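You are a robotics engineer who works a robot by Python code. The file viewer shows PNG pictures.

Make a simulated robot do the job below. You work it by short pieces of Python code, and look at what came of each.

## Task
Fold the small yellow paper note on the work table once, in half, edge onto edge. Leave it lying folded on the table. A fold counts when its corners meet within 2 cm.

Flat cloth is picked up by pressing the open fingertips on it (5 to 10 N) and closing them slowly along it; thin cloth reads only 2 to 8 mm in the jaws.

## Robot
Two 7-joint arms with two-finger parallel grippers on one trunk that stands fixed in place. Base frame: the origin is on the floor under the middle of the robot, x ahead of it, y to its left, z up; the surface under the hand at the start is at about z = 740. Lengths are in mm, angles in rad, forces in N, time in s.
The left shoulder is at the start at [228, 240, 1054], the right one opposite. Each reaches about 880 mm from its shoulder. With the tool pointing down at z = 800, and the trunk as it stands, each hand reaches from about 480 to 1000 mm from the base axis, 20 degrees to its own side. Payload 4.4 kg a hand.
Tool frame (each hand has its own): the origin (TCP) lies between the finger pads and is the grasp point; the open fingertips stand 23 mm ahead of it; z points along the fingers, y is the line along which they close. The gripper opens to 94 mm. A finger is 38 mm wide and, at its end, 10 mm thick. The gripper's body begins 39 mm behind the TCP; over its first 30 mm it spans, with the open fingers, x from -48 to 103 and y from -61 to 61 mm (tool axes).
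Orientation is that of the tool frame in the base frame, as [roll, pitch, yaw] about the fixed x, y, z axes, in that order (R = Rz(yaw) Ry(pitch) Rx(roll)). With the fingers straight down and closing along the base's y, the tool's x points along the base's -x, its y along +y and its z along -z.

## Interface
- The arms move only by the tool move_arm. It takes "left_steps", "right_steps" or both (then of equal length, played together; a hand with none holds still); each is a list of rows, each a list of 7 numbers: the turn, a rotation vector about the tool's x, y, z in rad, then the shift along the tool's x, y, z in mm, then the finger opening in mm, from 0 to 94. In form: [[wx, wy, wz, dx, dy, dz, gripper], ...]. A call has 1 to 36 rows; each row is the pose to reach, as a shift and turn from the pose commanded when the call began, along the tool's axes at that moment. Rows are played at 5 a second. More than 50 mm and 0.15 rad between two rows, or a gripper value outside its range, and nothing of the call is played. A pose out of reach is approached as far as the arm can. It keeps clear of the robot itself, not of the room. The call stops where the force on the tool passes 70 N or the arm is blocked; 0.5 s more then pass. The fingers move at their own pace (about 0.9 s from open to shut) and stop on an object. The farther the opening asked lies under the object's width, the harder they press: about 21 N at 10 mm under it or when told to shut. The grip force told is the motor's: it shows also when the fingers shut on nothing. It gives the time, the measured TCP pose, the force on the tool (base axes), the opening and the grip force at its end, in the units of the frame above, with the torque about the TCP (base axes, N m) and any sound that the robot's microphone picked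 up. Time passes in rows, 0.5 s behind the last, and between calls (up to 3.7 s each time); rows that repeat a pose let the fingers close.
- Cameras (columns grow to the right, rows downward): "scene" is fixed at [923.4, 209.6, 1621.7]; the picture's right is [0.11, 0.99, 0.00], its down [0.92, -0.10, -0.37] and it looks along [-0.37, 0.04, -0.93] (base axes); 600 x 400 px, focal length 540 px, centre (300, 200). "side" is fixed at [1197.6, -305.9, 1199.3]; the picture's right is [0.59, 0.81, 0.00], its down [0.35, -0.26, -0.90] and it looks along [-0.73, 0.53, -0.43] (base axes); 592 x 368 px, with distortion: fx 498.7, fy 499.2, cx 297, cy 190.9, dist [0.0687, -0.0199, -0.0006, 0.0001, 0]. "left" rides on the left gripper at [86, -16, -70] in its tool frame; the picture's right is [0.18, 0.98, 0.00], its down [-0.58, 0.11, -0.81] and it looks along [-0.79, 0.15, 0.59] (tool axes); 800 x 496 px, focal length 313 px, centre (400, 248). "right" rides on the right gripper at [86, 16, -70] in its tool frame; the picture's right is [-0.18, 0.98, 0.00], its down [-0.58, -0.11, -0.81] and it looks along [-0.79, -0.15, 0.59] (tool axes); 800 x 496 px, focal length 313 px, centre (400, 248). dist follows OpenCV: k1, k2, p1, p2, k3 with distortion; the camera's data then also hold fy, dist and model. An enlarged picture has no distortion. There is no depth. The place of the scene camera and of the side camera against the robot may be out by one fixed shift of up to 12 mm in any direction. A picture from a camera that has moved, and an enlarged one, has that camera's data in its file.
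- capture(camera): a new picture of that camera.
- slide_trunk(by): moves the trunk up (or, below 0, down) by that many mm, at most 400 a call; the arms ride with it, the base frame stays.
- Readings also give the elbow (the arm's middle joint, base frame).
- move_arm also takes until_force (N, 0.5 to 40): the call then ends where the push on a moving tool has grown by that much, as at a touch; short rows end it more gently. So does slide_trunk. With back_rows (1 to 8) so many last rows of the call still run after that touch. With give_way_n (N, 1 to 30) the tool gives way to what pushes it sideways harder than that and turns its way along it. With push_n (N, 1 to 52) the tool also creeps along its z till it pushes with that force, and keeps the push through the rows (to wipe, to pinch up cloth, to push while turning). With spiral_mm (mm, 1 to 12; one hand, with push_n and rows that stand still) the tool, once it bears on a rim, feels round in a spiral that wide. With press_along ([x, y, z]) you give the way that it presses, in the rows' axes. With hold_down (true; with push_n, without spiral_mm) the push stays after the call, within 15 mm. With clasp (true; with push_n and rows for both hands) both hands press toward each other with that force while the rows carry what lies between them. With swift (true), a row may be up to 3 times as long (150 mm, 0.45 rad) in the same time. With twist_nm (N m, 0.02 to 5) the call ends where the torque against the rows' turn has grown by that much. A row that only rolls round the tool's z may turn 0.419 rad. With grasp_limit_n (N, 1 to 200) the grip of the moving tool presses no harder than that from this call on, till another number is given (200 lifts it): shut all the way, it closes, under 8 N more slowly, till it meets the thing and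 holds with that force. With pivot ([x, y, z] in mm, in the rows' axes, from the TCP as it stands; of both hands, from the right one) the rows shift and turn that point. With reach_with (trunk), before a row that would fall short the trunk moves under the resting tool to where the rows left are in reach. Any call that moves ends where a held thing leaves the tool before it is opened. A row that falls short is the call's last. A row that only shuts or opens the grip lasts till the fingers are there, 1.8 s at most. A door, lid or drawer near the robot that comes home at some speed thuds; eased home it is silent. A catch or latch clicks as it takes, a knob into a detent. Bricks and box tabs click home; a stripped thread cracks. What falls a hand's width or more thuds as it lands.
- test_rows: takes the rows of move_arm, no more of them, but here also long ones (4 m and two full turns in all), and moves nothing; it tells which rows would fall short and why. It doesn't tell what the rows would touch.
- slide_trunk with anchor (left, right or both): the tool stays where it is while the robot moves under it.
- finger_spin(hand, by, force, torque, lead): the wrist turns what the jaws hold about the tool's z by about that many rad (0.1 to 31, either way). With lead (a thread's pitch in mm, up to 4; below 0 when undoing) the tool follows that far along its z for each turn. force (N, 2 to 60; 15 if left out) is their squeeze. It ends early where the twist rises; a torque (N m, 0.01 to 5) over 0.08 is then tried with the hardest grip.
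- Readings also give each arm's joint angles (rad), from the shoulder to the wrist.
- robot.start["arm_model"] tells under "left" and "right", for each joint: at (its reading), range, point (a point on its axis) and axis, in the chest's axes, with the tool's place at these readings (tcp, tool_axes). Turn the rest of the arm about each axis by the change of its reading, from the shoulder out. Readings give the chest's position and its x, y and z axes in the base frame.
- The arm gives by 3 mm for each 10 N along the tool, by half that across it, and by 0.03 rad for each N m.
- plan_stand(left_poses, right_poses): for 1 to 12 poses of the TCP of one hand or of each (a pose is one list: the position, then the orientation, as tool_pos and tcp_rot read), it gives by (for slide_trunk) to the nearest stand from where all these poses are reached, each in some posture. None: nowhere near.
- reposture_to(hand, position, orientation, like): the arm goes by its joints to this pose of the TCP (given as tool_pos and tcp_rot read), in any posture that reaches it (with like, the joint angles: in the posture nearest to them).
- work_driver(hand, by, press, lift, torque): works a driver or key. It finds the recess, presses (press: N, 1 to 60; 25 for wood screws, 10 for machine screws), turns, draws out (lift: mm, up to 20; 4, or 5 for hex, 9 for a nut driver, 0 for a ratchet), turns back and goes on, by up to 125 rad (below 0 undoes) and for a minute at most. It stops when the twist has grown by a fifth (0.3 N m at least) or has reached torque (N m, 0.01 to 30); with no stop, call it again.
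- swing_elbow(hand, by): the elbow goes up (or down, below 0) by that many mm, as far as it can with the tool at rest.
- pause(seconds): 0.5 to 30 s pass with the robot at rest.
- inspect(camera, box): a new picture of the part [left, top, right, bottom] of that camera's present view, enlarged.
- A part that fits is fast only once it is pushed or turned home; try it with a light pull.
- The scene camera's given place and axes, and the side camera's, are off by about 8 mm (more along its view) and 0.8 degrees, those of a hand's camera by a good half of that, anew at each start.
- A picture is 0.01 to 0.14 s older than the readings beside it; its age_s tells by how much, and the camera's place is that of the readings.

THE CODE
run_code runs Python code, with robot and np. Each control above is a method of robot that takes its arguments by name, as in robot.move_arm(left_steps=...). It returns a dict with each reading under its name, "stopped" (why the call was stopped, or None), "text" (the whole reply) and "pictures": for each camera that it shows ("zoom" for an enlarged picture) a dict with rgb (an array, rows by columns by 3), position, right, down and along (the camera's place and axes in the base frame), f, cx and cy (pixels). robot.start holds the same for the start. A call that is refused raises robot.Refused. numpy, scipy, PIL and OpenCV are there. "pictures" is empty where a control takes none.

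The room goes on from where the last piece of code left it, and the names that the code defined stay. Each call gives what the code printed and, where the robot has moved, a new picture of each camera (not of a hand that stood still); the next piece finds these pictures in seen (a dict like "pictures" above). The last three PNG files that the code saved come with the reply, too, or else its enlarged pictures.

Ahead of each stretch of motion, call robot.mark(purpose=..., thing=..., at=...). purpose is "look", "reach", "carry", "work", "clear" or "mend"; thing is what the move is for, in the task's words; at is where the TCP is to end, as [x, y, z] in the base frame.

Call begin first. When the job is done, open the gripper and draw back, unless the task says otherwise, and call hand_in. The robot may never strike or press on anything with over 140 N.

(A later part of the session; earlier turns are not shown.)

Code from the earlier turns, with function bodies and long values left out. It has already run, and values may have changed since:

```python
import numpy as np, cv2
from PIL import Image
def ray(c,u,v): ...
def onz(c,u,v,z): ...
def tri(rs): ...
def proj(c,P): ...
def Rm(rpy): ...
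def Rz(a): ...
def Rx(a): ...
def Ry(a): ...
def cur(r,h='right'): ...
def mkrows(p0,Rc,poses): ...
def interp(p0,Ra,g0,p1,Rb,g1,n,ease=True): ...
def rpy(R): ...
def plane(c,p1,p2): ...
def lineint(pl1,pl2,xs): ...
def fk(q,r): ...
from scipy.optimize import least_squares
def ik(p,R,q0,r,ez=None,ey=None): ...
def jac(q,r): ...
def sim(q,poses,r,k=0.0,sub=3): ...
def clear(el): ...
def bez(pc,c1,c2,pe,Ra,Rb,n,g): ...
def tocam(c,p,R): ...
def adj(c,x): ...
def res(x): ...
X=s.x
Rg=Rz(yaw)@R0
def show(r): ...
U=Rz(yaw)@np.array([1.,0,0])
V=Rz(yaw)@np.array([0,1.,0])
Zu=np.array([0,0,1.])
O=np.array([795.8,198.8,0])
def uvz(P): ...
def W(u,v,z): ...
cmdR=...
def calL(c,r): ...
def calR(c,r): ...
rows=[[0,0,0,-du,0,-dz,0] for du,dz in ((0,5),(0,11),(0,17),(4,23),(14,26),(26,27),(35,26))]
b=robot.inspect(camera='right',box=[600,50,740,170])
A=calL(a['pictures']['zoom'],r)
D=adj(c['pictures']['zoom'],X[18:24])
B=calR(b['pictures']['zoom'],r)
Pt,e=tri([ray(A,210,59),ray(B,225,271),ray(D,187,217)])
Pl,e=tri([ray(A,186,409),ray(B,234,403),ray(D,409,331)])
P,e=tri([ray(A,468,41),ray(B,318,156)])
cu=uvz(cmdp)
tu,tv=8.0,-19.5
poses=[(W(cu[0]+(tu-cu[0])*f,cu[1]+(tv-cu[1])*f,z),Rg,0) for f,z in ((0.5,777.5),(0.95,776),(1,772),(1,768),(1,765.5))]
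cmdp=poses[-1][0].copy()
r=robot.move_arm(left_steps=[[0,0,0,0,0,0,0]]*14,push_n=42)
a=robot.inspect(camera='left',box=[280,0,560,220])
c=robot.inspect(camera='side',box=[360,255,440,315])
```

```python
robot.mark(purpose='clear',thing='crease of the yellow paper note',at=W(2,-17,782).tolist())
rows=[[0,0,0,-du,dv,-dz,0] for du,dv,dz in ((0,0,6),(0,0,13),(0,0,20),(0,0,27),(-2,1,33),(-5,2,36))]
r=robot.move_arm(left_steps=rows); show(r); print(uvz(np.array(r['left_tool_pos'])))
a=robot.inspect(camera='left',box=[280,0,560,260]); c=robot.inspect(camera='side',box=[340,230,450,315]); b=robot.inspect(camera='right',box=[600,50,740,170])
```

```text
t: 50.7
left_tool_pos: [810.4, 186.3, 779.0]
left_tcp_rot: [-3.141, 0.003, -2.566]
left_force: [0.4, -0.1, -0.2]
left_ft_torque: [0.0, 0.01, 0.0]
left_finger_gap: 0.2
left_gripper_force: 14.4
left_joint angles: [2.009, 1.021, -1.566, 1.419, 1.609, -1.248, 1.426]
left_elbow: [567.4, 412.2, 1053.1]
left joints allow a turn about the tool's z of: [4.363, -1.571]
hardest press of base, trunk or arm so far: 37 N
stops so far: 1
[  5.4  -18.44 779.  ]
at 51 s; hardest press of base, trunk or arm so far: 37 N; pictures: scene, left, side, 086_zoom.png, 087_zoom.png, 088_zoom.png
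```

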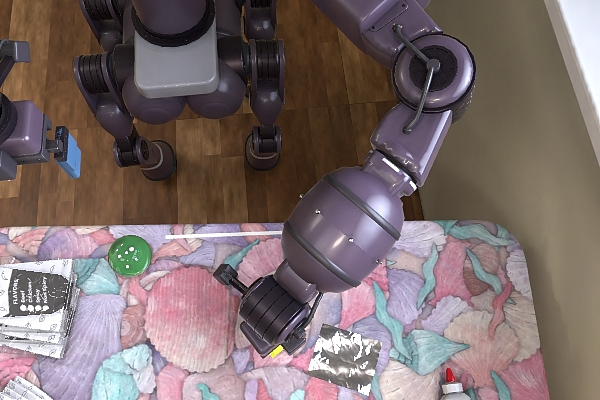

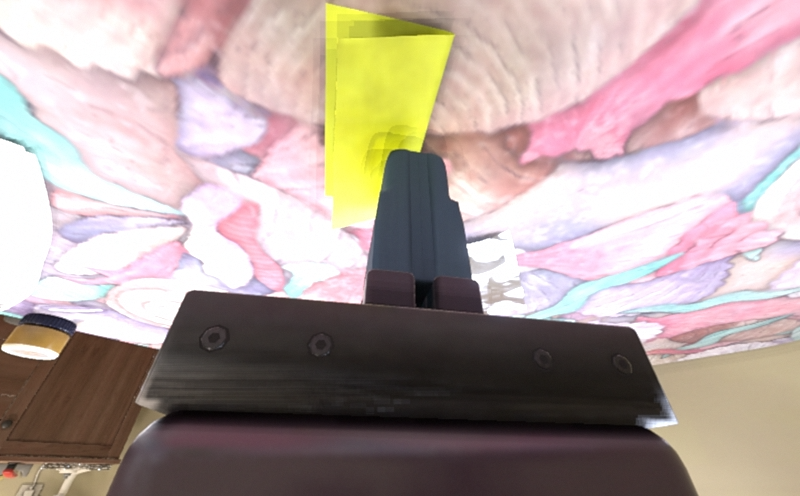

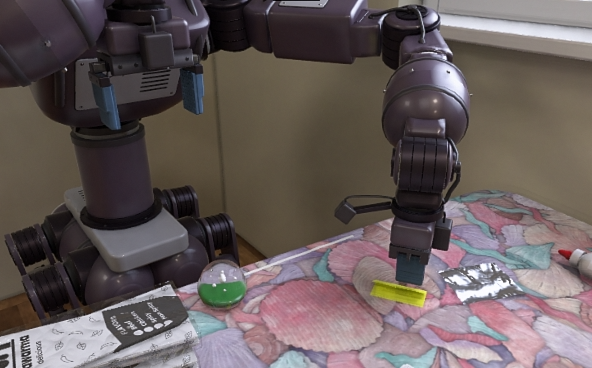

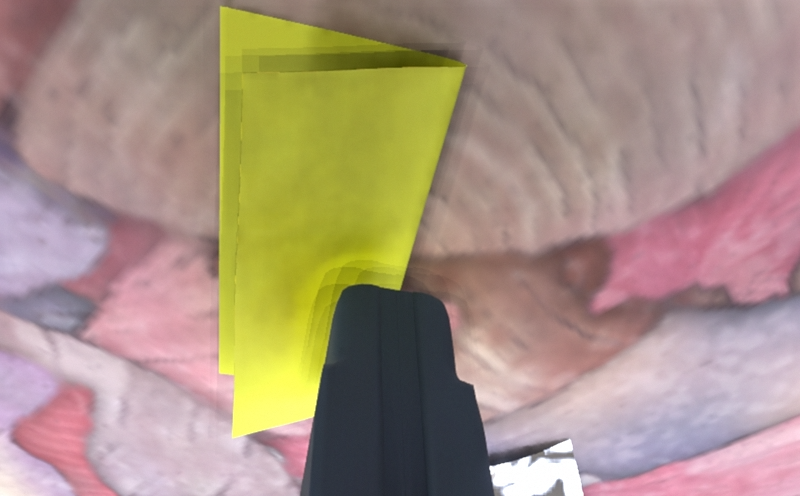

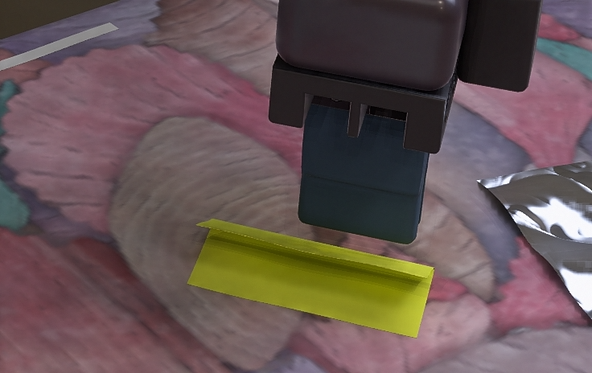

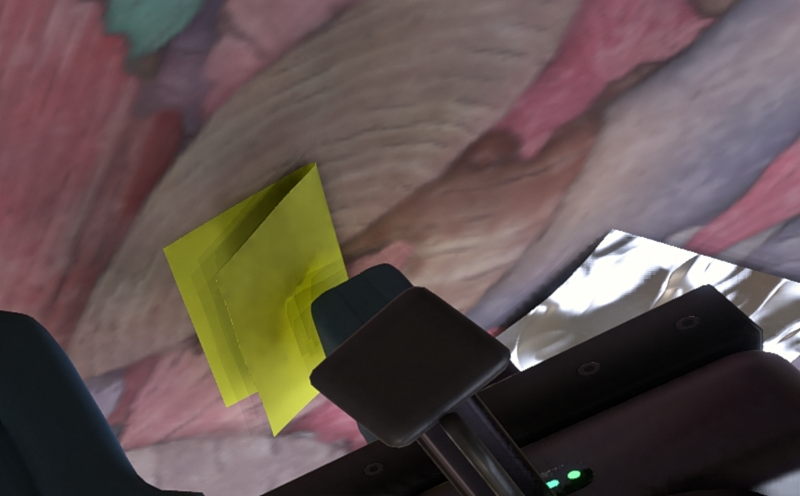

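```python
A=calL(a['pictures']['zoom'],r); D=adj(c['pictures']['zoom'],X[18:24]); B=calR(b['pictures']['zoom'],r)
def meas(obs):
    o={}
    for n,l in obs.items():
        P,e=tri([ray(cam,*p) for cam,p in l]); o[n]=P; print(n,uvz(P),np.round(e,1))
    print('gaps near/far',np.linalg.norm(o['tn']-o['ln']),np.linalg.norm(o['tf']-o['lf'])); return o
o=meas(dict(ln=[(A,(220,6)),(B,(163,249)),(D,(188,283))],tn=[(A,(243,73)),(B,(215,277)),(D,(196,225))],
 lf=[(A,(219,373)),(B,(227,407)),(D,(417,338))],tf=[(A,(232,438)),(B,(274,436)),(D,(429,279))],cn=[(A,(466,66)),(B,(316,163))]))
print(uvz(onz(A,402,289,742.5)))
```

```text
ln [-47.18 -53.77 744.17] [1.3 0.9 0.7]
tn [-46.79 -48.04 764.06] [1.3 1.  0.5]
lf [ 28.45 -54.69 742.95] [1.  0.9 0.2]
tf [ 29.35 -48.86 762.17] [1.  0.8 0.4]
cn [-48.87 -17.09 748.03] [0.3 0.3]
gaps near/far 20.695553040000352 20.10650969809231
[ -4.81 -15.78 742.5 ]
at 51 s; hardest press of base, trunk or arm so far: 37 N; pictures: none, as the robot has not moved
```

```python
print(uvz(onz(A,466,66,742.5)))
cmdp=np.array(r['left_tool_pos'])-np.array([0,0,0.6]); cu=uvz(cmdp)
tu,tv=-29.5,-18.8; tilt=np.radians(8)
poses=[]
for f,z in ((0.12,757),(0.4,758),(0.72,757.5),(0.93,755.5),(1,752),(1,748),(1,745),(1,743.5)):
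    R=Rg@Rx(tilt*f); T=W(cu[0]+(tu-cu[0])*f,cu[1]+(tv-cu[1])*f,z); poses.append((T-23*R[:,2],R,0))
robot.mark(purpose='work',thing='crease of the yellow paper note',at=poses[-1][0].tolist())
r=robot.move_arm(left_steps=mkrows(cmdp,cmdR,poses)); cmdp,cmdR=poses[-1][0].copy(),poses[-1][1].copy()
print(r['left_tool_pos'],r['left_force'])
down=(cmdR.T@np.array([0,0,-1.])).tolist()
r=robot.move_arm(left_steps=[[0,0,0,0,0,0,0]]*24,push_n=45,press_along=down); show(r)
p,R=cur(r,'left'); print('tip',uvz(p+23*R[:,2]))
a=robot.inspect(camera='left',box=[300,100,500,224]); c=robot.inspect(camera='side',box=[360,255,440,315])
```

```text
[-47.08 -15.64 742.5 ]
[778.1, 169.3, 766.7] [1.0, 1.3, 0.0]
t: 57.7
left_tool_pos: [777.2, 169.1, 764.0]
left_tcp_rot: [-2.994, 0.009, -2.565]
left_force: [-5.7, 5.2, 44.2]
left_mean force: [-5.21, 5.42, 40.38]
left_ft_torque: [0.25, 0.29, 0.0]
left_finger_gap: 0.2
left_gripper_force: 14.8
left_joint angles: [1.946, 1.08, -1.546, 1.581, 1.534, -1.079, 1.532]
left_elbow: [555.2, 437.8, 1040.4]
left joints allow a turn about the tool's z of: [4.538, -1.396]
hardest press of base, trunk or arm so far: 37 N
stops so far: 1
tip [-31.6  -18.11 741.25]
at 58 s; hardest press of base, trunk or arm so far: 37 N; pictures: scene, left, side, 092_zoom.png, 093_zoom.png
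```

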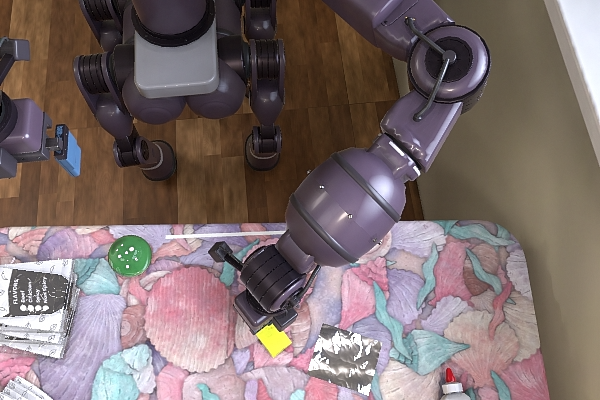

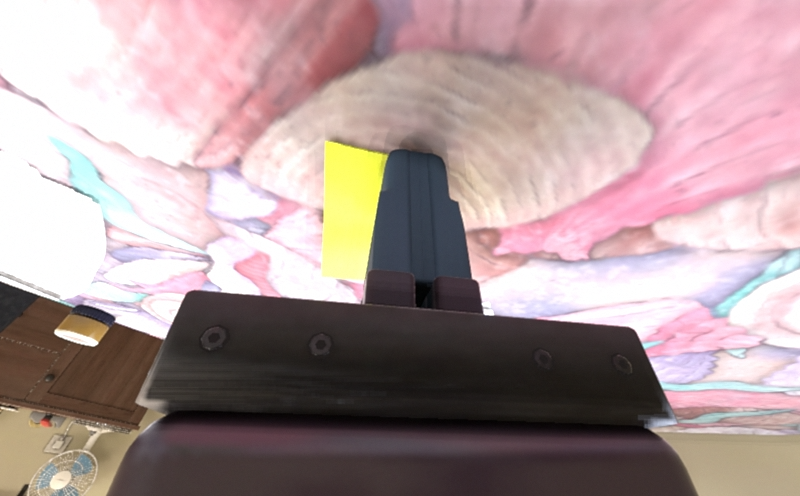

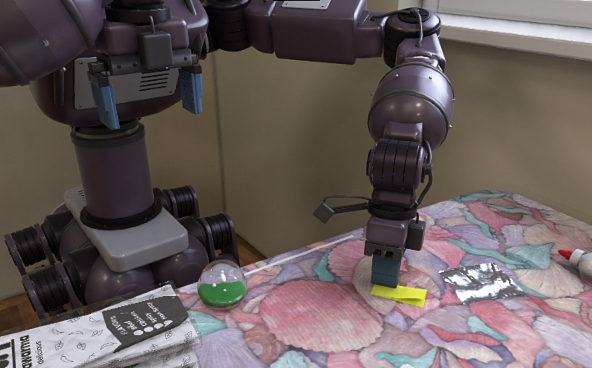

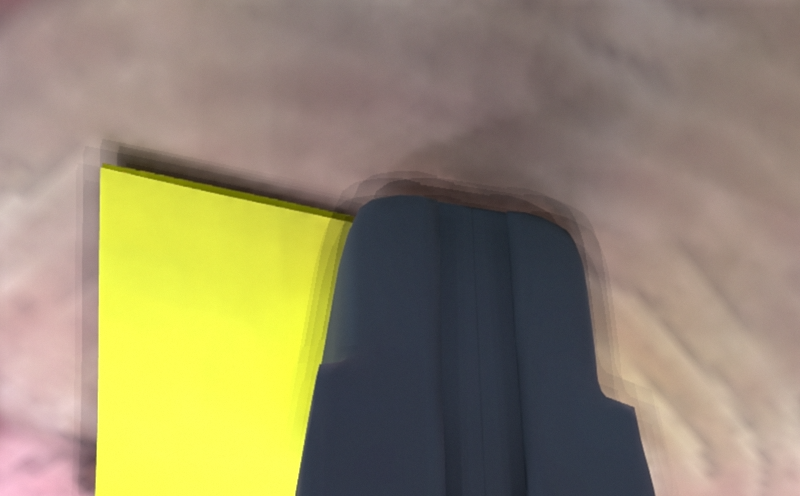

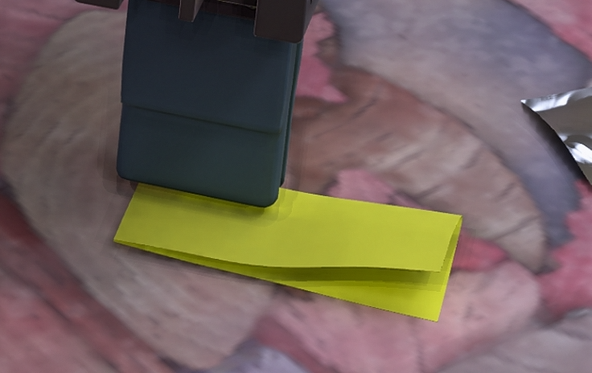

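```python
robot.mark(purpose='work',thing='crease of the yellow paper note',at=W(0,-15,781).tolist())
rows=[[0,0,0,*(cmdR.T@(du*U+dz*Zu)).tolist(),0] for du,dz in ((0,7),(0,14),(0,21),(0,28),(3,35),(12,39),(22,40),(30,39))]
r=robot.move_arm(left_steps=rows); show(r); p,R=cur(r,'left'); print('tip',uvz(p+23*R[:,2]))
a=robot.inspect(camera='left',box=[280,0,560,260]); c=robot.inspect(camera='side',box=[340,230,450,315]); b=robot.inspect(camera='right',box=[600,50,740,170])
```

```text
t: 60.5
left_tool_pos: [803.3, 184.4, 778.2]
left_tcp_rot: [-3.0, 0.002, -2.564]
left_force: [0.1, -0.9, 0.4]
left_ft_torque: [-0.01, 0.04, 0.01]
left_finger_gap: 0.2
left_gripper_force: 14.3
left_joint angles: [1.951, 1.084, -1.508, 1.504, 1.58, -1.122, 1.44]
left_elbow: [554.7, 434.9, 1043.6]
left joints allow a turn about the tool's z of: [4.363, -1.571]
hardest press of base, trunk or arm so far: 37 N
stops so far: 1
tip [ -1.54 -19.4  755.43]
at 60 s; hardest press of base, trunk or arm so far: 37 N; pictures: scene, right, left, side, 096_zoom.png, 097_zoom.png, 098_zoom.png
```

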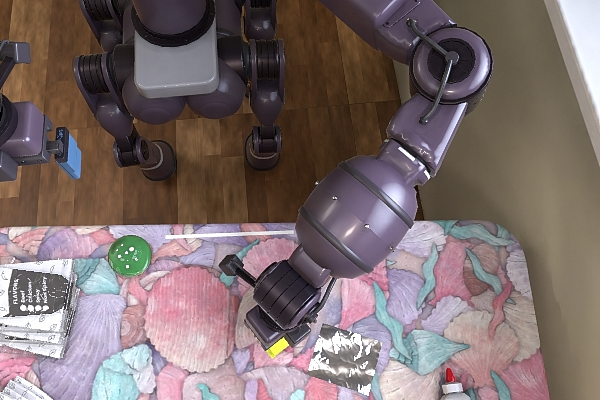

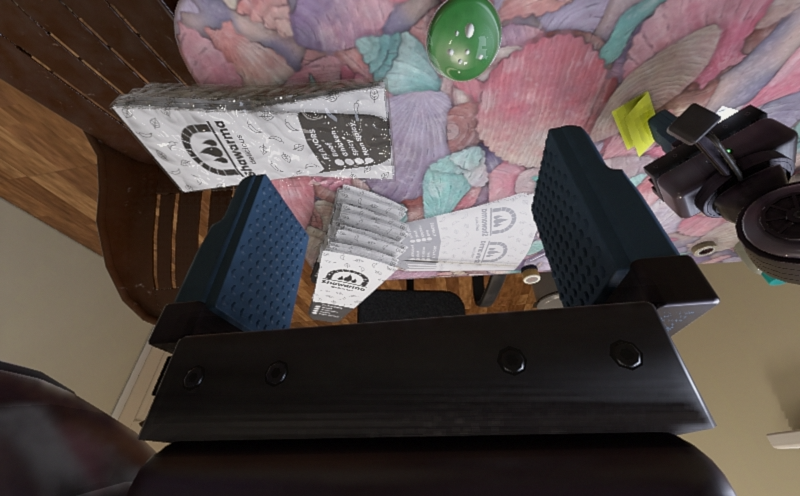

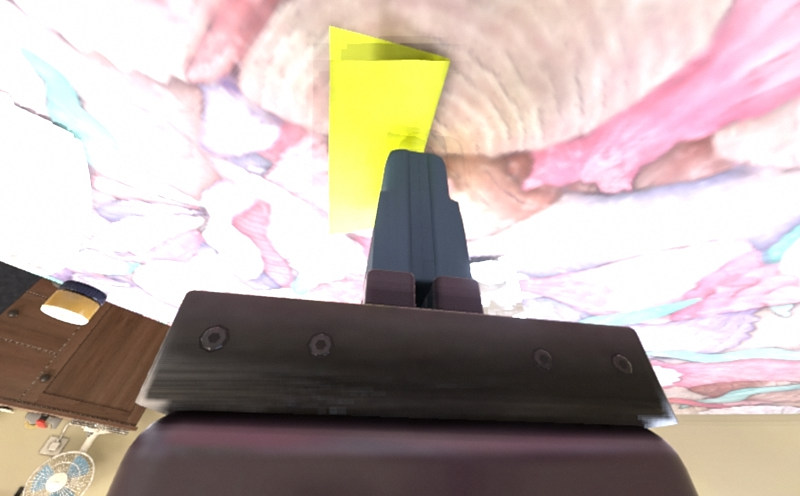

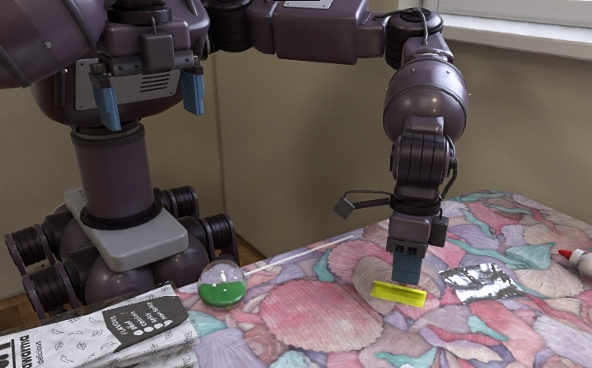

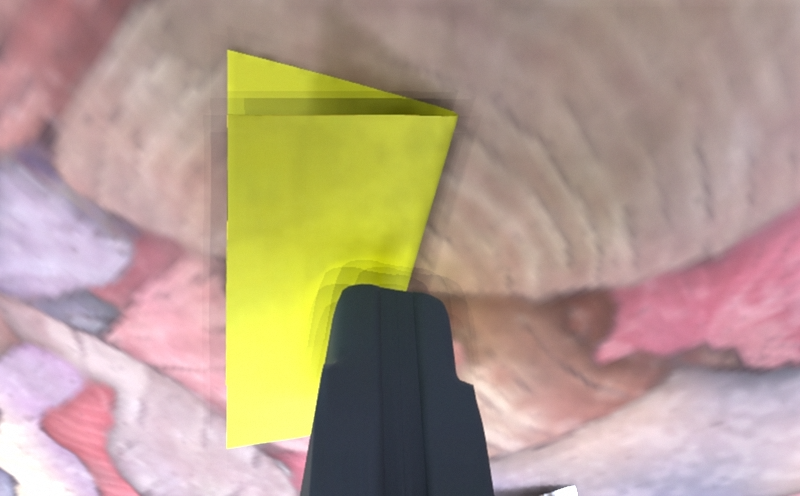

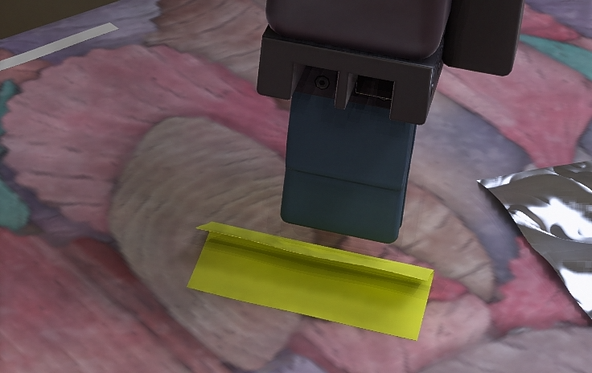

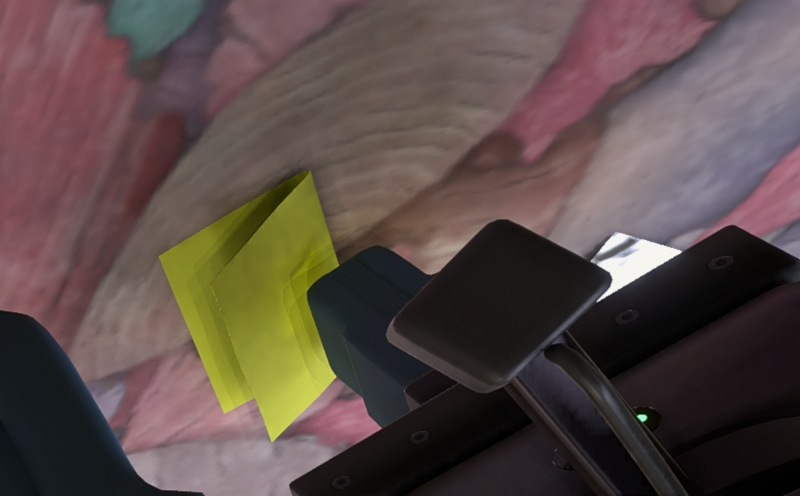

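```python
A=calL(a['pictures']['zoom'],r); D=adj(c['pictures']['zoom'],X[18:24]); B=calR(b['pictures']['zoom'],r)
o=meas(dict(ln=[(A,(227,49)),(D,(187,287))],tn=[(A,(228,114)),(D,(195,228))],
 lf=[(B,(224,414)),(D,(416,340))],tf=[(A,(226,448)),(D,(428,281))],cn=[(A,(457,116)),(D,(212,222))]))
z=robot.inspect(camera='left',box=[322,10,456,93]); ZZ=calL(z['pictures']['zoom'],r)
im=z['pictures']['zoom']['rgb']; print(im.shape,ZZ['f'])
# rectify onto the vertical plane through the note's near end
u0=(uvz(o['ln'])[0]+uvz(o['tn'])[0])/2
vs=np.arange(-57,-11,0.04); zs=np.arange(767,738,-0.04)
VV,ZG=np.meshgrid(vs,zs); P=O+u0*U+VV[...,None]*V+ZG[...,None]*Zu; q=P-ZZ['position']
mx=(ZZ['cx']+ZZ['f']*(q@ZZ['right'])/(q@ZZ['along'])).astype(np.float32); my=(ZZ['cy']+ZZ['f']*(q@ZZ['down'])/(q@ZZ['along'])).astype(np.float32)
Image.fromarray(cv2.remap(im,mx,my,cv2.INTER_CUBIC)).save('prof.png')
Image.fromarray(cv2.resize(im[240:370,620:800],None,fx=5,fy=5,interpolation=cv2.INTER_CUBIC)).save('apex.png')
```

```text
ln [-47.16 -54.7  743.08] [0.6 0.6]
tn [-46.92 -48.93 763.02] [0.5 0.5]
lf [ 28.45 -57.77 744.6 ] [0.1 0.1]
tf [ 29.16 -49.68 762.08] [0.3 0.3]
cn [-46.81 -17.09 743.75] [0.4 0.4]
gaps near/far 20.761485224276313 19.28414178583159
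(496, 800, 3) 1866.7
at 60 s; hardest press of base, trunk or arm so far: 37 N; pictures: prof.png, apex.png
```

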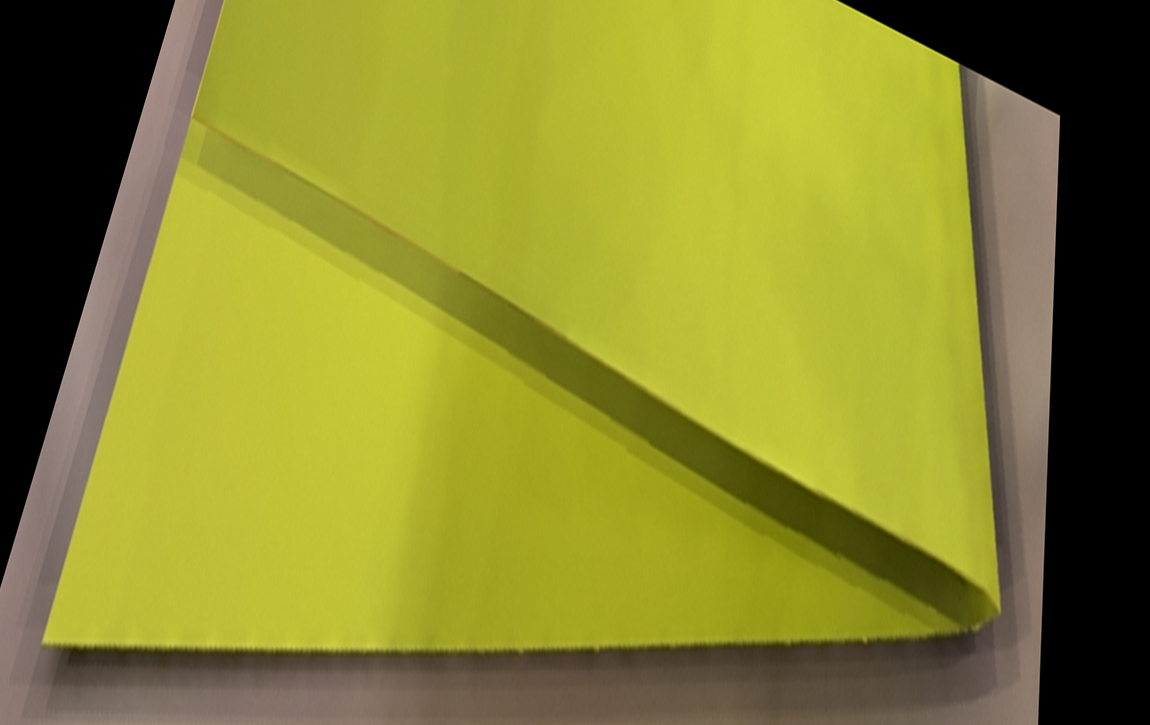

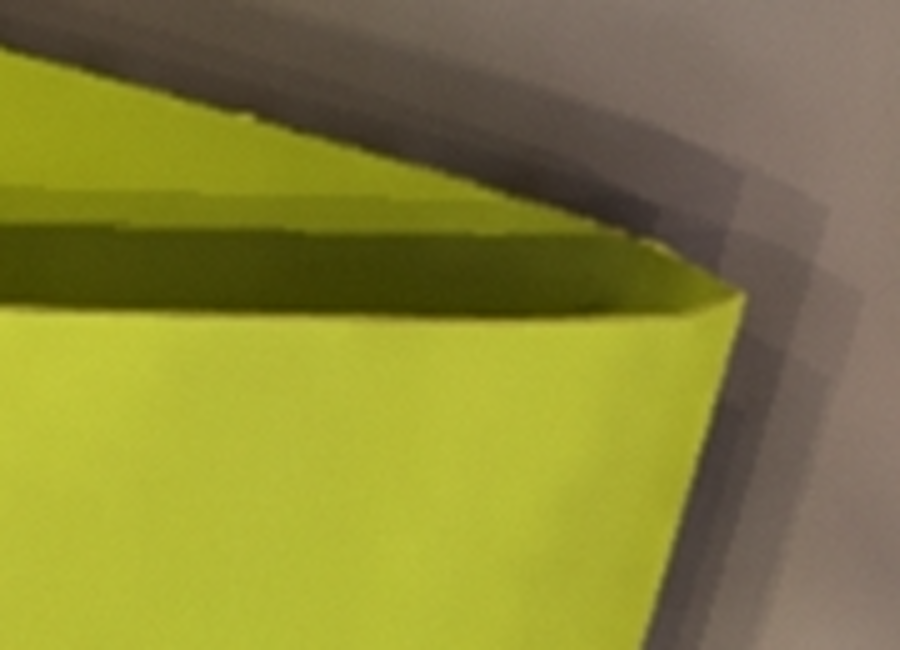

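```python
p,R=cur(r,'left'); cmdp=p-np.array([0,0,0.6]); cmdR=Rg@Rx(tilt); cu=uvz(cmdp+23*cmdR[:,2])
tu,tv=-8.5,-19.3
poses=[]
for f,z in ((0.4,754.5),(0.85,752.5),(1,748.5),(1,745),(1,742.5)):
    R=Rg@Rx(tilt*(1-f)+np.radians(1)*f); T=W(cu[0]+(tu-cu[0])*f,cu[1]+(tv-cu[1])*f,z); poses.append((T-23*R[:,2],R,0))
robot.mark(purpose='work',thing='crease of the yellow paper note',at=W(tu,tv+5,763).tolist())
r=robot.move_arm(left_steps=mkrows(cmdp,cmdR,poses)); cmdp,cmdR=poses[-1][0].copy(),poses[-1][1].copy()
print(r['left_tool_pos'],r['left_force'])
r=robot.move_arm(left_steps=[[0,0,0,0,dv,0,0] for dv in (0,0,0,0,0,1,2,3,4,5)],push_n=20); show(r)
p,R=cur(r,'left'); print('tip',uvz(p+23*R[:,2]))
a=robot.inspect(camera='left',box=[300,40,500,164]); c=robot.inspect(camera='side',box=[360,255,440,315])
```

```text
[798.8, 179.3, 766.7] [0.6, -0.3, -0.3]
t: 64.5
left_tool_pos: [798.5, 181.1, 763.6]
left_tcp_rot: [-3.113, 0.004, -2.566]
left_force: [3.4, -3.3, 17.2]
left_ft_torque: [-0.08, -0.04, 0.0]
left_finger_gap: 0.2
left_gripper_force: 14.3
left_joint angles: [1.974, 1.026, -1.559, 1.457, 1.58, -1.203, 1.457]
left_elbow: [565.7, 414.4, 1040.1]
left joints allow a turn about the tool's z of: [4.363, -1.571]
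hardest press of base, trunk or arm so far: 37 N
stops so far: 1
tip [ -7.31 -16.96 740.61]
at 65 s; hardest press of base, trunk or arm so far: 37 N; pictures: scene, left, side, 103_zoom.png, 104_zoom.png
```

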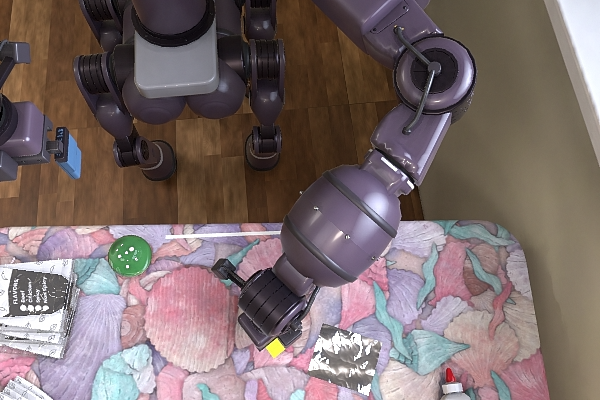

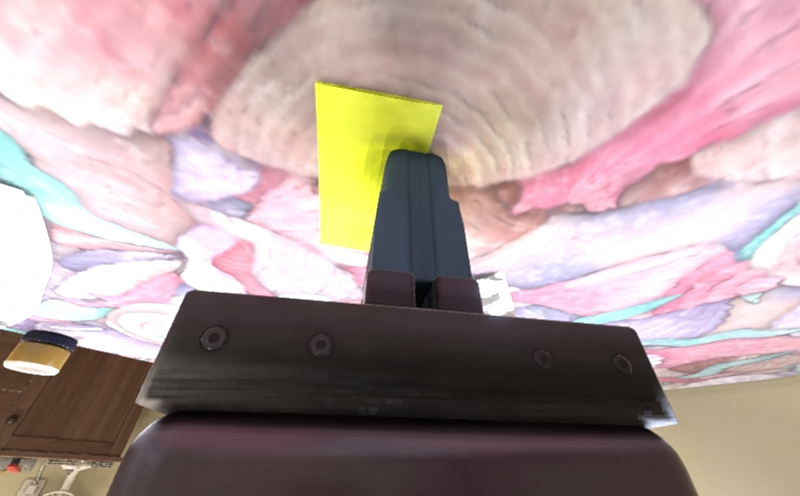

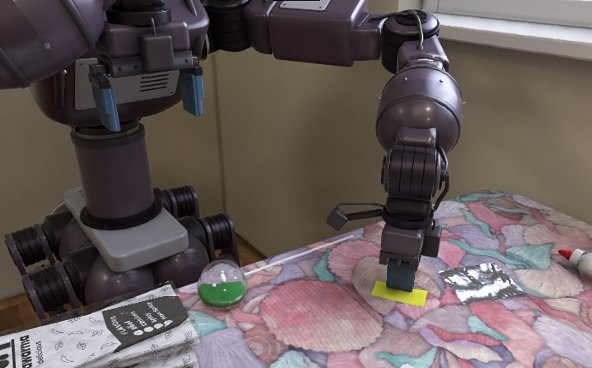

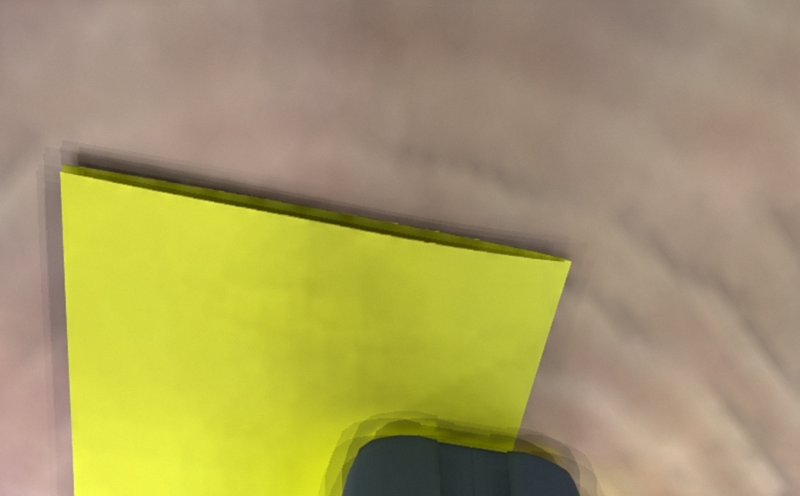

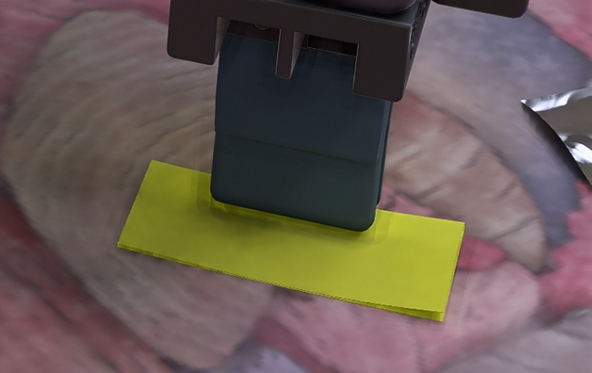

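```python
r=robot.move_arm(left_steps=[[0,0,0,0,dv,0,0] for dv in (1,2,3,4,5,6)],push_n=18); show(r)
p,R=cur(r,'left'); print('tip',uvz(p+23*R[:,2]),'F',np.array(r['left_force'])@np.array([U,V,Zu]).T)
a=robot.inspect(camera='left',box=[300,40,500,164]); c=robot.inspect(camera='side',box=[360,255,440,315])
```

```text
t: 66.2
left_tool_pos: [793.2, 184.6, 763.9]
left_tcp_rot: [-3.111, 0.004, -2.566]
left_force: [3.4, -3.9, 19.5]
left_ft_torque: [-0.1, 0.0, 0.0]
left_finger_gap: 0.2
left_gripper_force: 14.7
left_joint angles: [1.969, 1.044, -1.557, 1.477, 1.576, -1.199, 1.459]
left_elbow: [563.7, 421.1, 1040.2]
left joints allow a turn about the tool's z of: [4.363, -1.571]
hardest press of base, trunk or arm so far: 37 N
stops so far: 1
tip [ -9.84 -11.18 740.91] F [ 0.72 -5.12 19.5 ]
at 66 s; hardest press of base, trunk or arm so far: 37 N; pictures: scene, left, side, 107_zoom.png, 108_zoom.png
```

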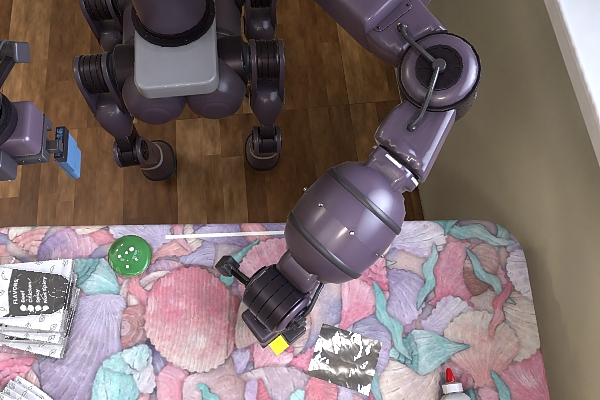

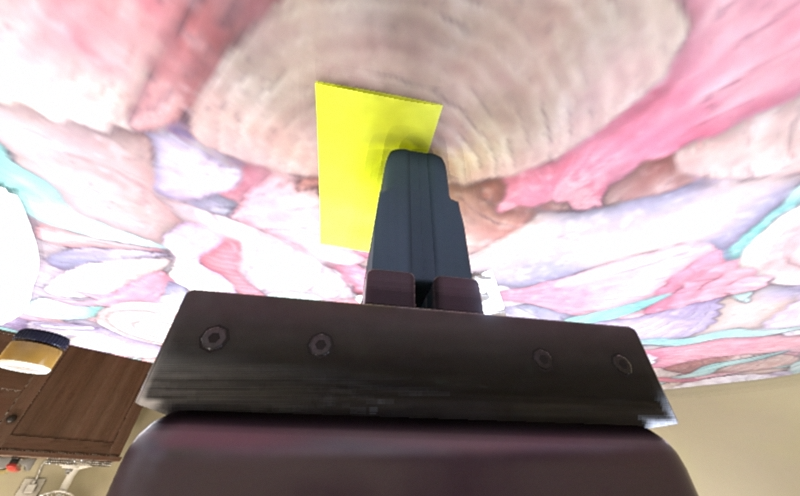

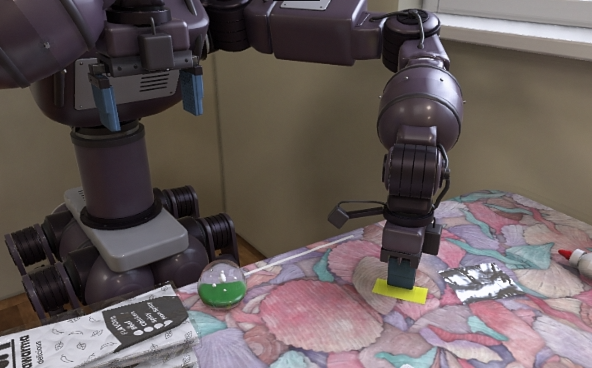

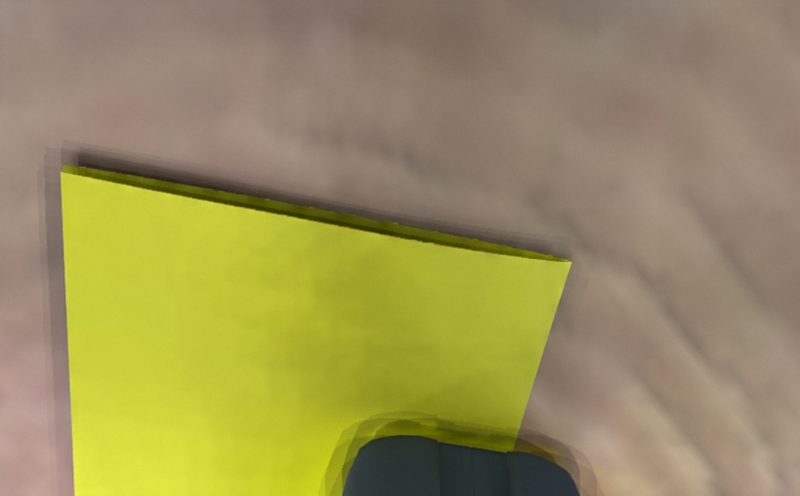

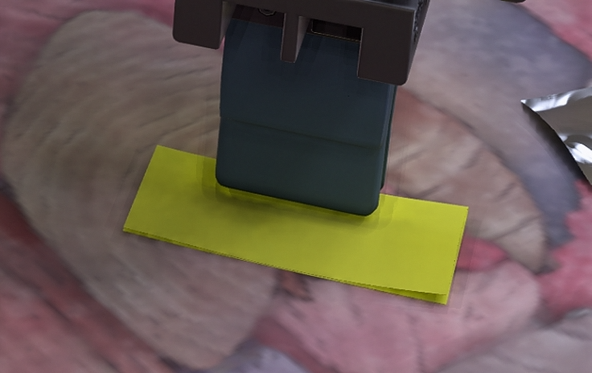

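```python
def profile(box,u0,v0,v1,z0,z1,name,res=0.03):
    z=robot.inspect(camera='left',box=box); ZZ=calL(z['pictures']['zoom'],r); im=z['pictures']['zoom']['rgb']
    VV,ZG=np.meshgrid(np.arange(v0,v1,res),np.arange(z1,z0,-res)); P=O+u0*U+VV[...,None]*V+ZG[...,None]*Zu; q=P-ZZ['position']
    mx=(ZZ['cx']+ZZ['f']*(q@ZZ['right'])/(q@ZZ['along'])).astype(np.float32); my=(ZZ['cy']+ZZ['f']*(q@ZZ['down'])/(q@ZZ['along'])).astype(np.float32)
    Image.fromarray(cv2.remap(im,mx,my,cv2.INTER_CUBIC)).save(name); return im,ZZ
A=calL(a['pictures']['zoom'],r)
cn=uvz(onz(A,571,262,742)); print(cn,uvz(onz(A,61,165,742)),uvz(onz(A,513,450,742)))
im,ZZ=profile([313,55,447,138],cn[0],cn[1]-40,cn[1]+3,737,748,'prof.png')
Image.fromarray(cv2.resize(im[230:340,620:800],None,fx=6,fy=6,interpolation=cv2.INTER_CUBIC)).save('apex.png')
z=robot.inspect(camera='side',box=[400,280,440,310]); Image.fromarray(z['pictures']['zoom']['rgb']).save('far.png')
```

```text
[-45.94  -9.25 742.  ] [-45.77 -47.43 742.  ] [-28.57  -9.33 742.  ]
at 66 s; hardest press of base, trunk or arm so far: 37 N; pictures: prof.png, apex.png, far.png
```

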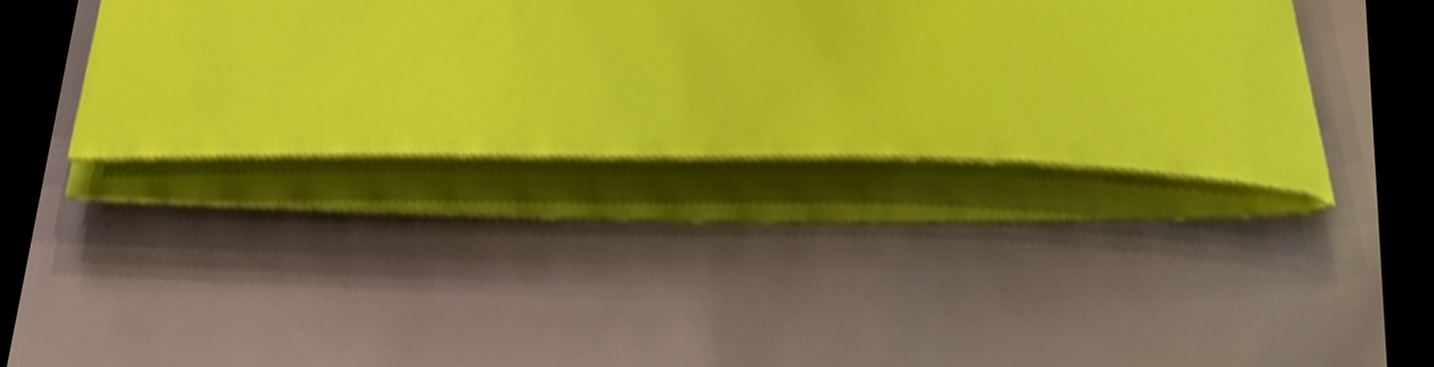

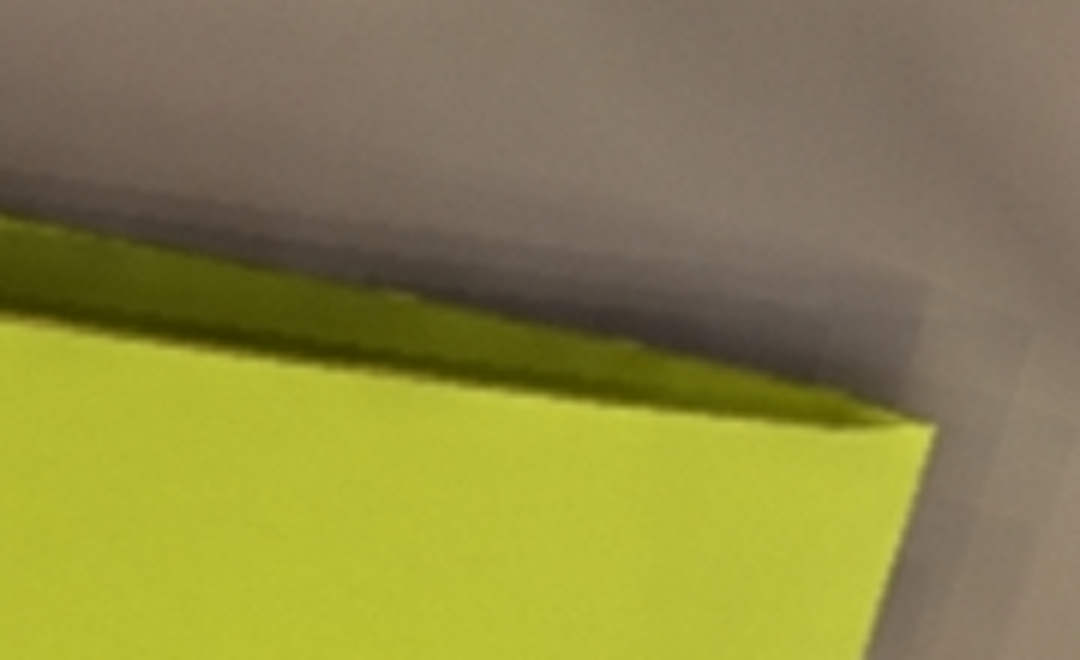

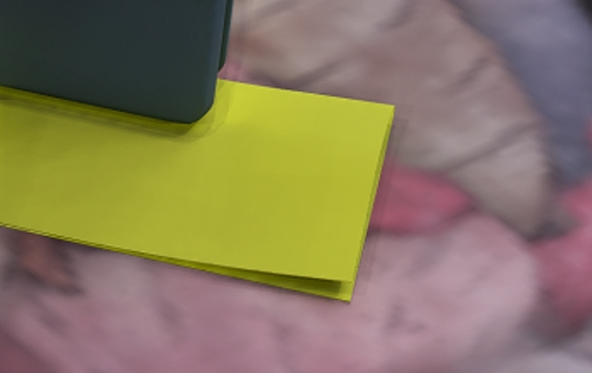

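```python
robot.mark(purpose='clear',thing='crease of the yellow paper note',at=W(-9,-11,781).tolist())
rows=[[0,0,0,0,dv,-dz,0] for dv,dz in ((-1,5),(-2,10),(-2,16),(-2,22),(-2,26))]
r=robot.move_arm(left_steps=rows); show(r); p,R=cur(r,'left'); print('tip',uvz(p+23*R[:,2]))
a=robot.inspect(camera='left',box=[280,20,560,280]); c=robot.inspect(camera='side',box=[340,230,450,315]); z=robot.inspect(camera='left',box=[322,30,456,113])
```

```text
t: 68.4
left_tool_pos: [792.7, 186.5, 779.8]
left_tcp_rot: [-3.124, -0.001, -2.565]
left_force: [-0.1, -0.1, -0.7]
left_ft_torque: [-0.02, -0.01, -0.01]
left_finger_gap: 0.2
left_gripper_force: 14.6
left_joint angles: [1.99, 1.058, -1.545, 1.497, 1.583, -1.237, 1.468]
left_elbow: [561.2, 425.2, 1048.7]
left joints allow a turn about the tool's z of: [4.363, -1.396]
hardest press of base, trunk or arm so far: 37 N
stops so far: 1
tip [ -9.34  -9.02 756.8 ]
at 68 s; hardest press of base, trunk or arm so far: 37 N; pictures: scene, left, side, 113_zoom.png, 114_zoom.png, 115_zoom.png
```

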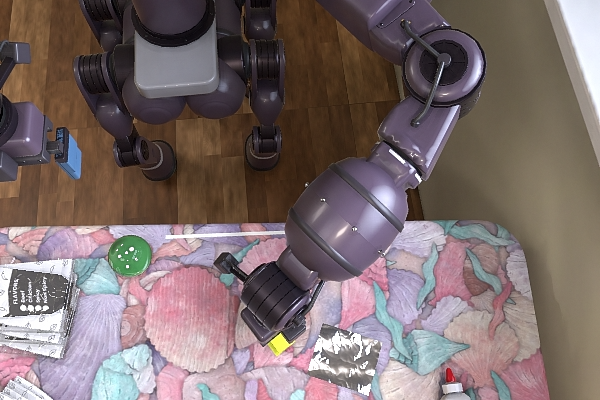

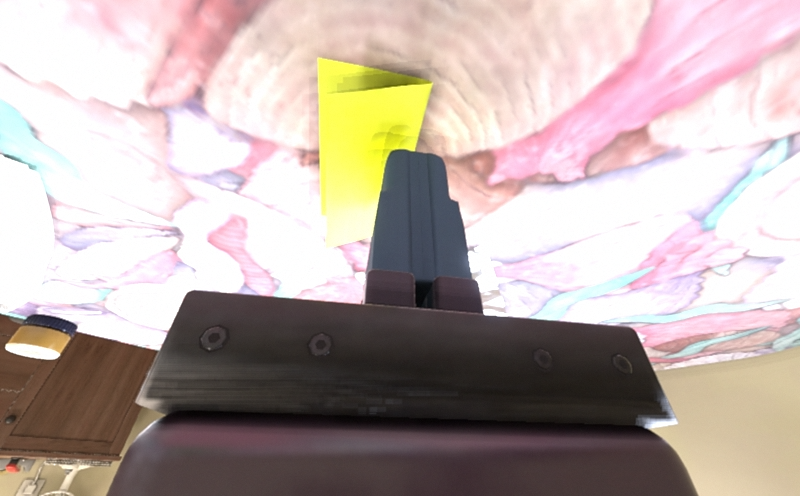

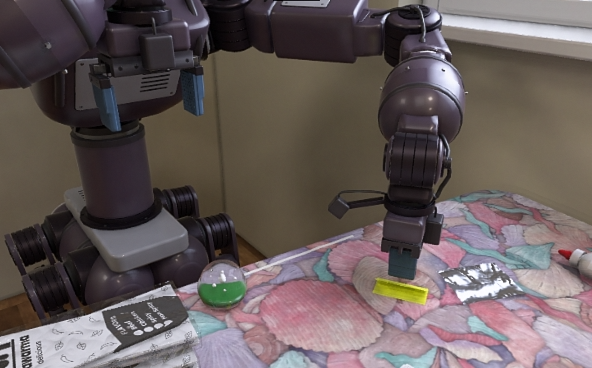

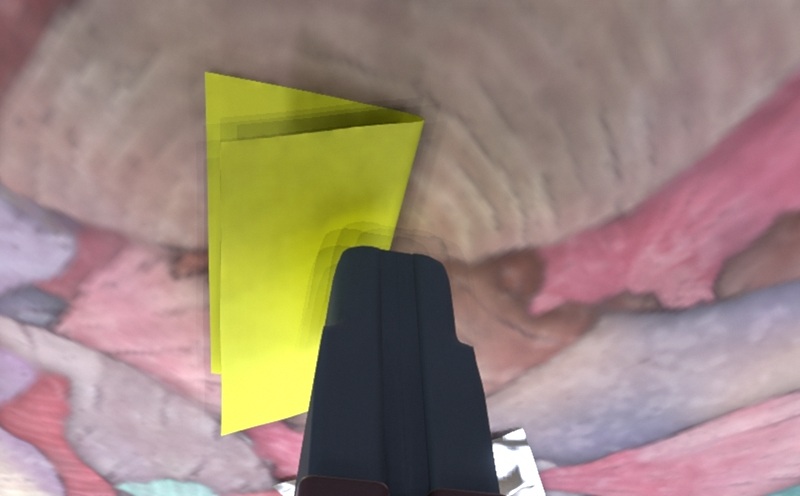

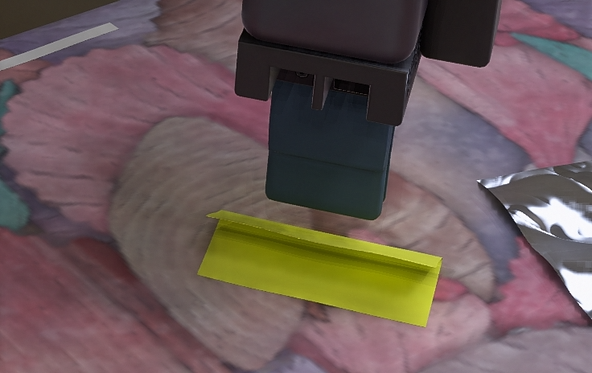

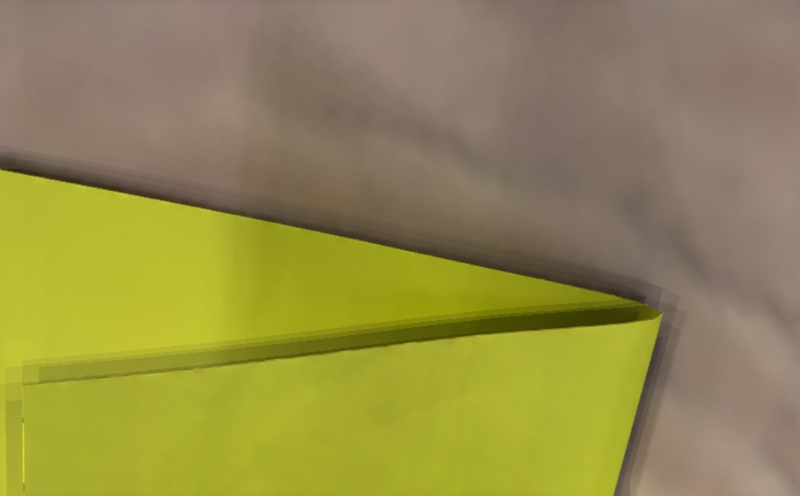

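```python
A=calL(a['pictures']['zoom'],r); D=adj(c['pictures']['zoom'],X[18:24])
def fitfold(obs,x0=None):
    def pts(x):
        cu,cv,cz,ps,al,be,Lx=x[:7]; Uu=Rz(ps)@U; Vv=Rz(ps)@V; c0=W(cu,cv,cz); o={}
        for n,s in(('n',-1),('f',1)):
            cc=c0+s*Lx*Uu; o['c'+n]=cc
            o['l'+n]=cc+Lx*(-Vv*np.cos(be)+Zu*np.sin(be)); a_=al+s*x[7]; o['t'+n]=cc+Lx*(-Vv*np.cos(a_)+Zu*np.sin(a_))
        return o
    def f(x):
        o=pts(x);e=[]
        for j,(cam,d,sg) in enumerate(obs):
            for n,px in d.items(): e+=list((proj(cam,o[n]+x[8+3*j:11+3*j])-px)/sg)
        return np.array(e+list(x[8:]/1.5)+[(x[6]-38)/0.3])
    s=least_squares(f,np.r_[-9,-12,742,0,0.5,0,38,0,np.zeros(3*len(obs))],x_scale='jac'); o=pts(s.x)
    print('crease centre',s.x[:3],'yaw',np.degrees(s.x[3]),'angles',np.degrees(s.x[4:6]),'L',s.x[6],'rms',np.sqrt(np.mean(s.fun**2)))
    print('gaps',np.linalg.norm(o['tn']-o['ln']),np.linalg.norm(o['tf']-o['lf'])); return s.x,o
xf,o=fitfold([(A,dict(ln=(205,71.5),tn=(220.5,141),cn=(424,121.5),lf=(211,373),tf=(221,436)),1),(D,dict(ln=(197,274),tn=(205,216),cn=(221,210),lf=(426,327),tf=(437,268),cf=(442.5,258)),1)])
cn=uvz(o['cn'])
im,ZZ=profile([312,45,446,128],cn[0],cn[1]-40,cn[1]+2,738,766,'prof.png',0.03)
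# edge of the top leaf: strongest dark-to-bright step along each column
pr_=np.array(Image.open('prof.png')).astype(float)[...,1]
xs=np.arange(330,1330,10); ys=[]
for x in xs:
    v=cn[1]-40+x*0.03; zc=cn[2]+(cn[1]-v)*np.tan(xf[4]); y0=int((766-zc)/0.03)
    seg=cv2.GaussianBlur(pr_,(0,0),2)[y0-45:y0+25,x]; g=-np.diff(seg); k=np.argmax(g[1:-1])+1
    ys.append(y0-45+k+0.5*(g[k-1]-g[k+1])/(g[k-1]-2*g[k]+g[k+1]))
ys=np.array(ys); dd=(40-xs*0.03); zz=766-ys*0.03
co=np.polyfit(dd,zz,1); print(np.c_[dd/np.cos(xf[4]),(zz-np.polyval(co,dd))*np.cos(xf[4])][::2].round(2).tolist())
```

```text
crease centre [ -6.56  -9.17 742.93] yaw -0.5484447024176492 angles [31.18 -0.95] L 37.917217600982504 rms 0.7444181499401283
gaps 21.202910089688327 20.77053878044112
[[35.18, -0.02], [34.48, 0.02], [33.78, 0.01], [33.08, 0.01], [32.38, 0.06], [31.67, 0.07], [30.97, 0.06], [30.27, 0.1], [29.57, 0.09], [28.87, 0.07], [28.17, 0.11], [27.47, 0.1], [26.77, 0.03], [26.06, 0.12], [25.36, 0.01], [24.66, 0.08], [23.96, 0.02], [23.26, 0.02], [22.56, 0.08], [21.86, -0.01], [21.16, -0.05], [20.45, -0.03], [19.75, -0.09], [19.05, -0.07], [18.35, -0.13], [17.65, -0.15], [16.95, -0.07], [16.25, -0.15], [15.55, -0.16], [14.84, -0.19], [14.14, -0.18], [13.44, -0.19], [12.74, -0.11], [12.04, -0.15], [11.34, -0.12], [10.64, -0.1], [9.93, -0.04], [9.23, -0.07], [8.53, -0.04], [7.83, -0.03], [7.13, 0.02], [6.43, 0.14], [5.73, 0.15], [5.03, 0.17], [4.32, 0.17], [3.62, 0.2], [2.92, 0.2], [2.22, 0.18], [1.52, 0.19], [0.82, -0.08]]
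at 68 s; hardest press of base, trunk or arm so far: 37 N; pictures: prof.png
```

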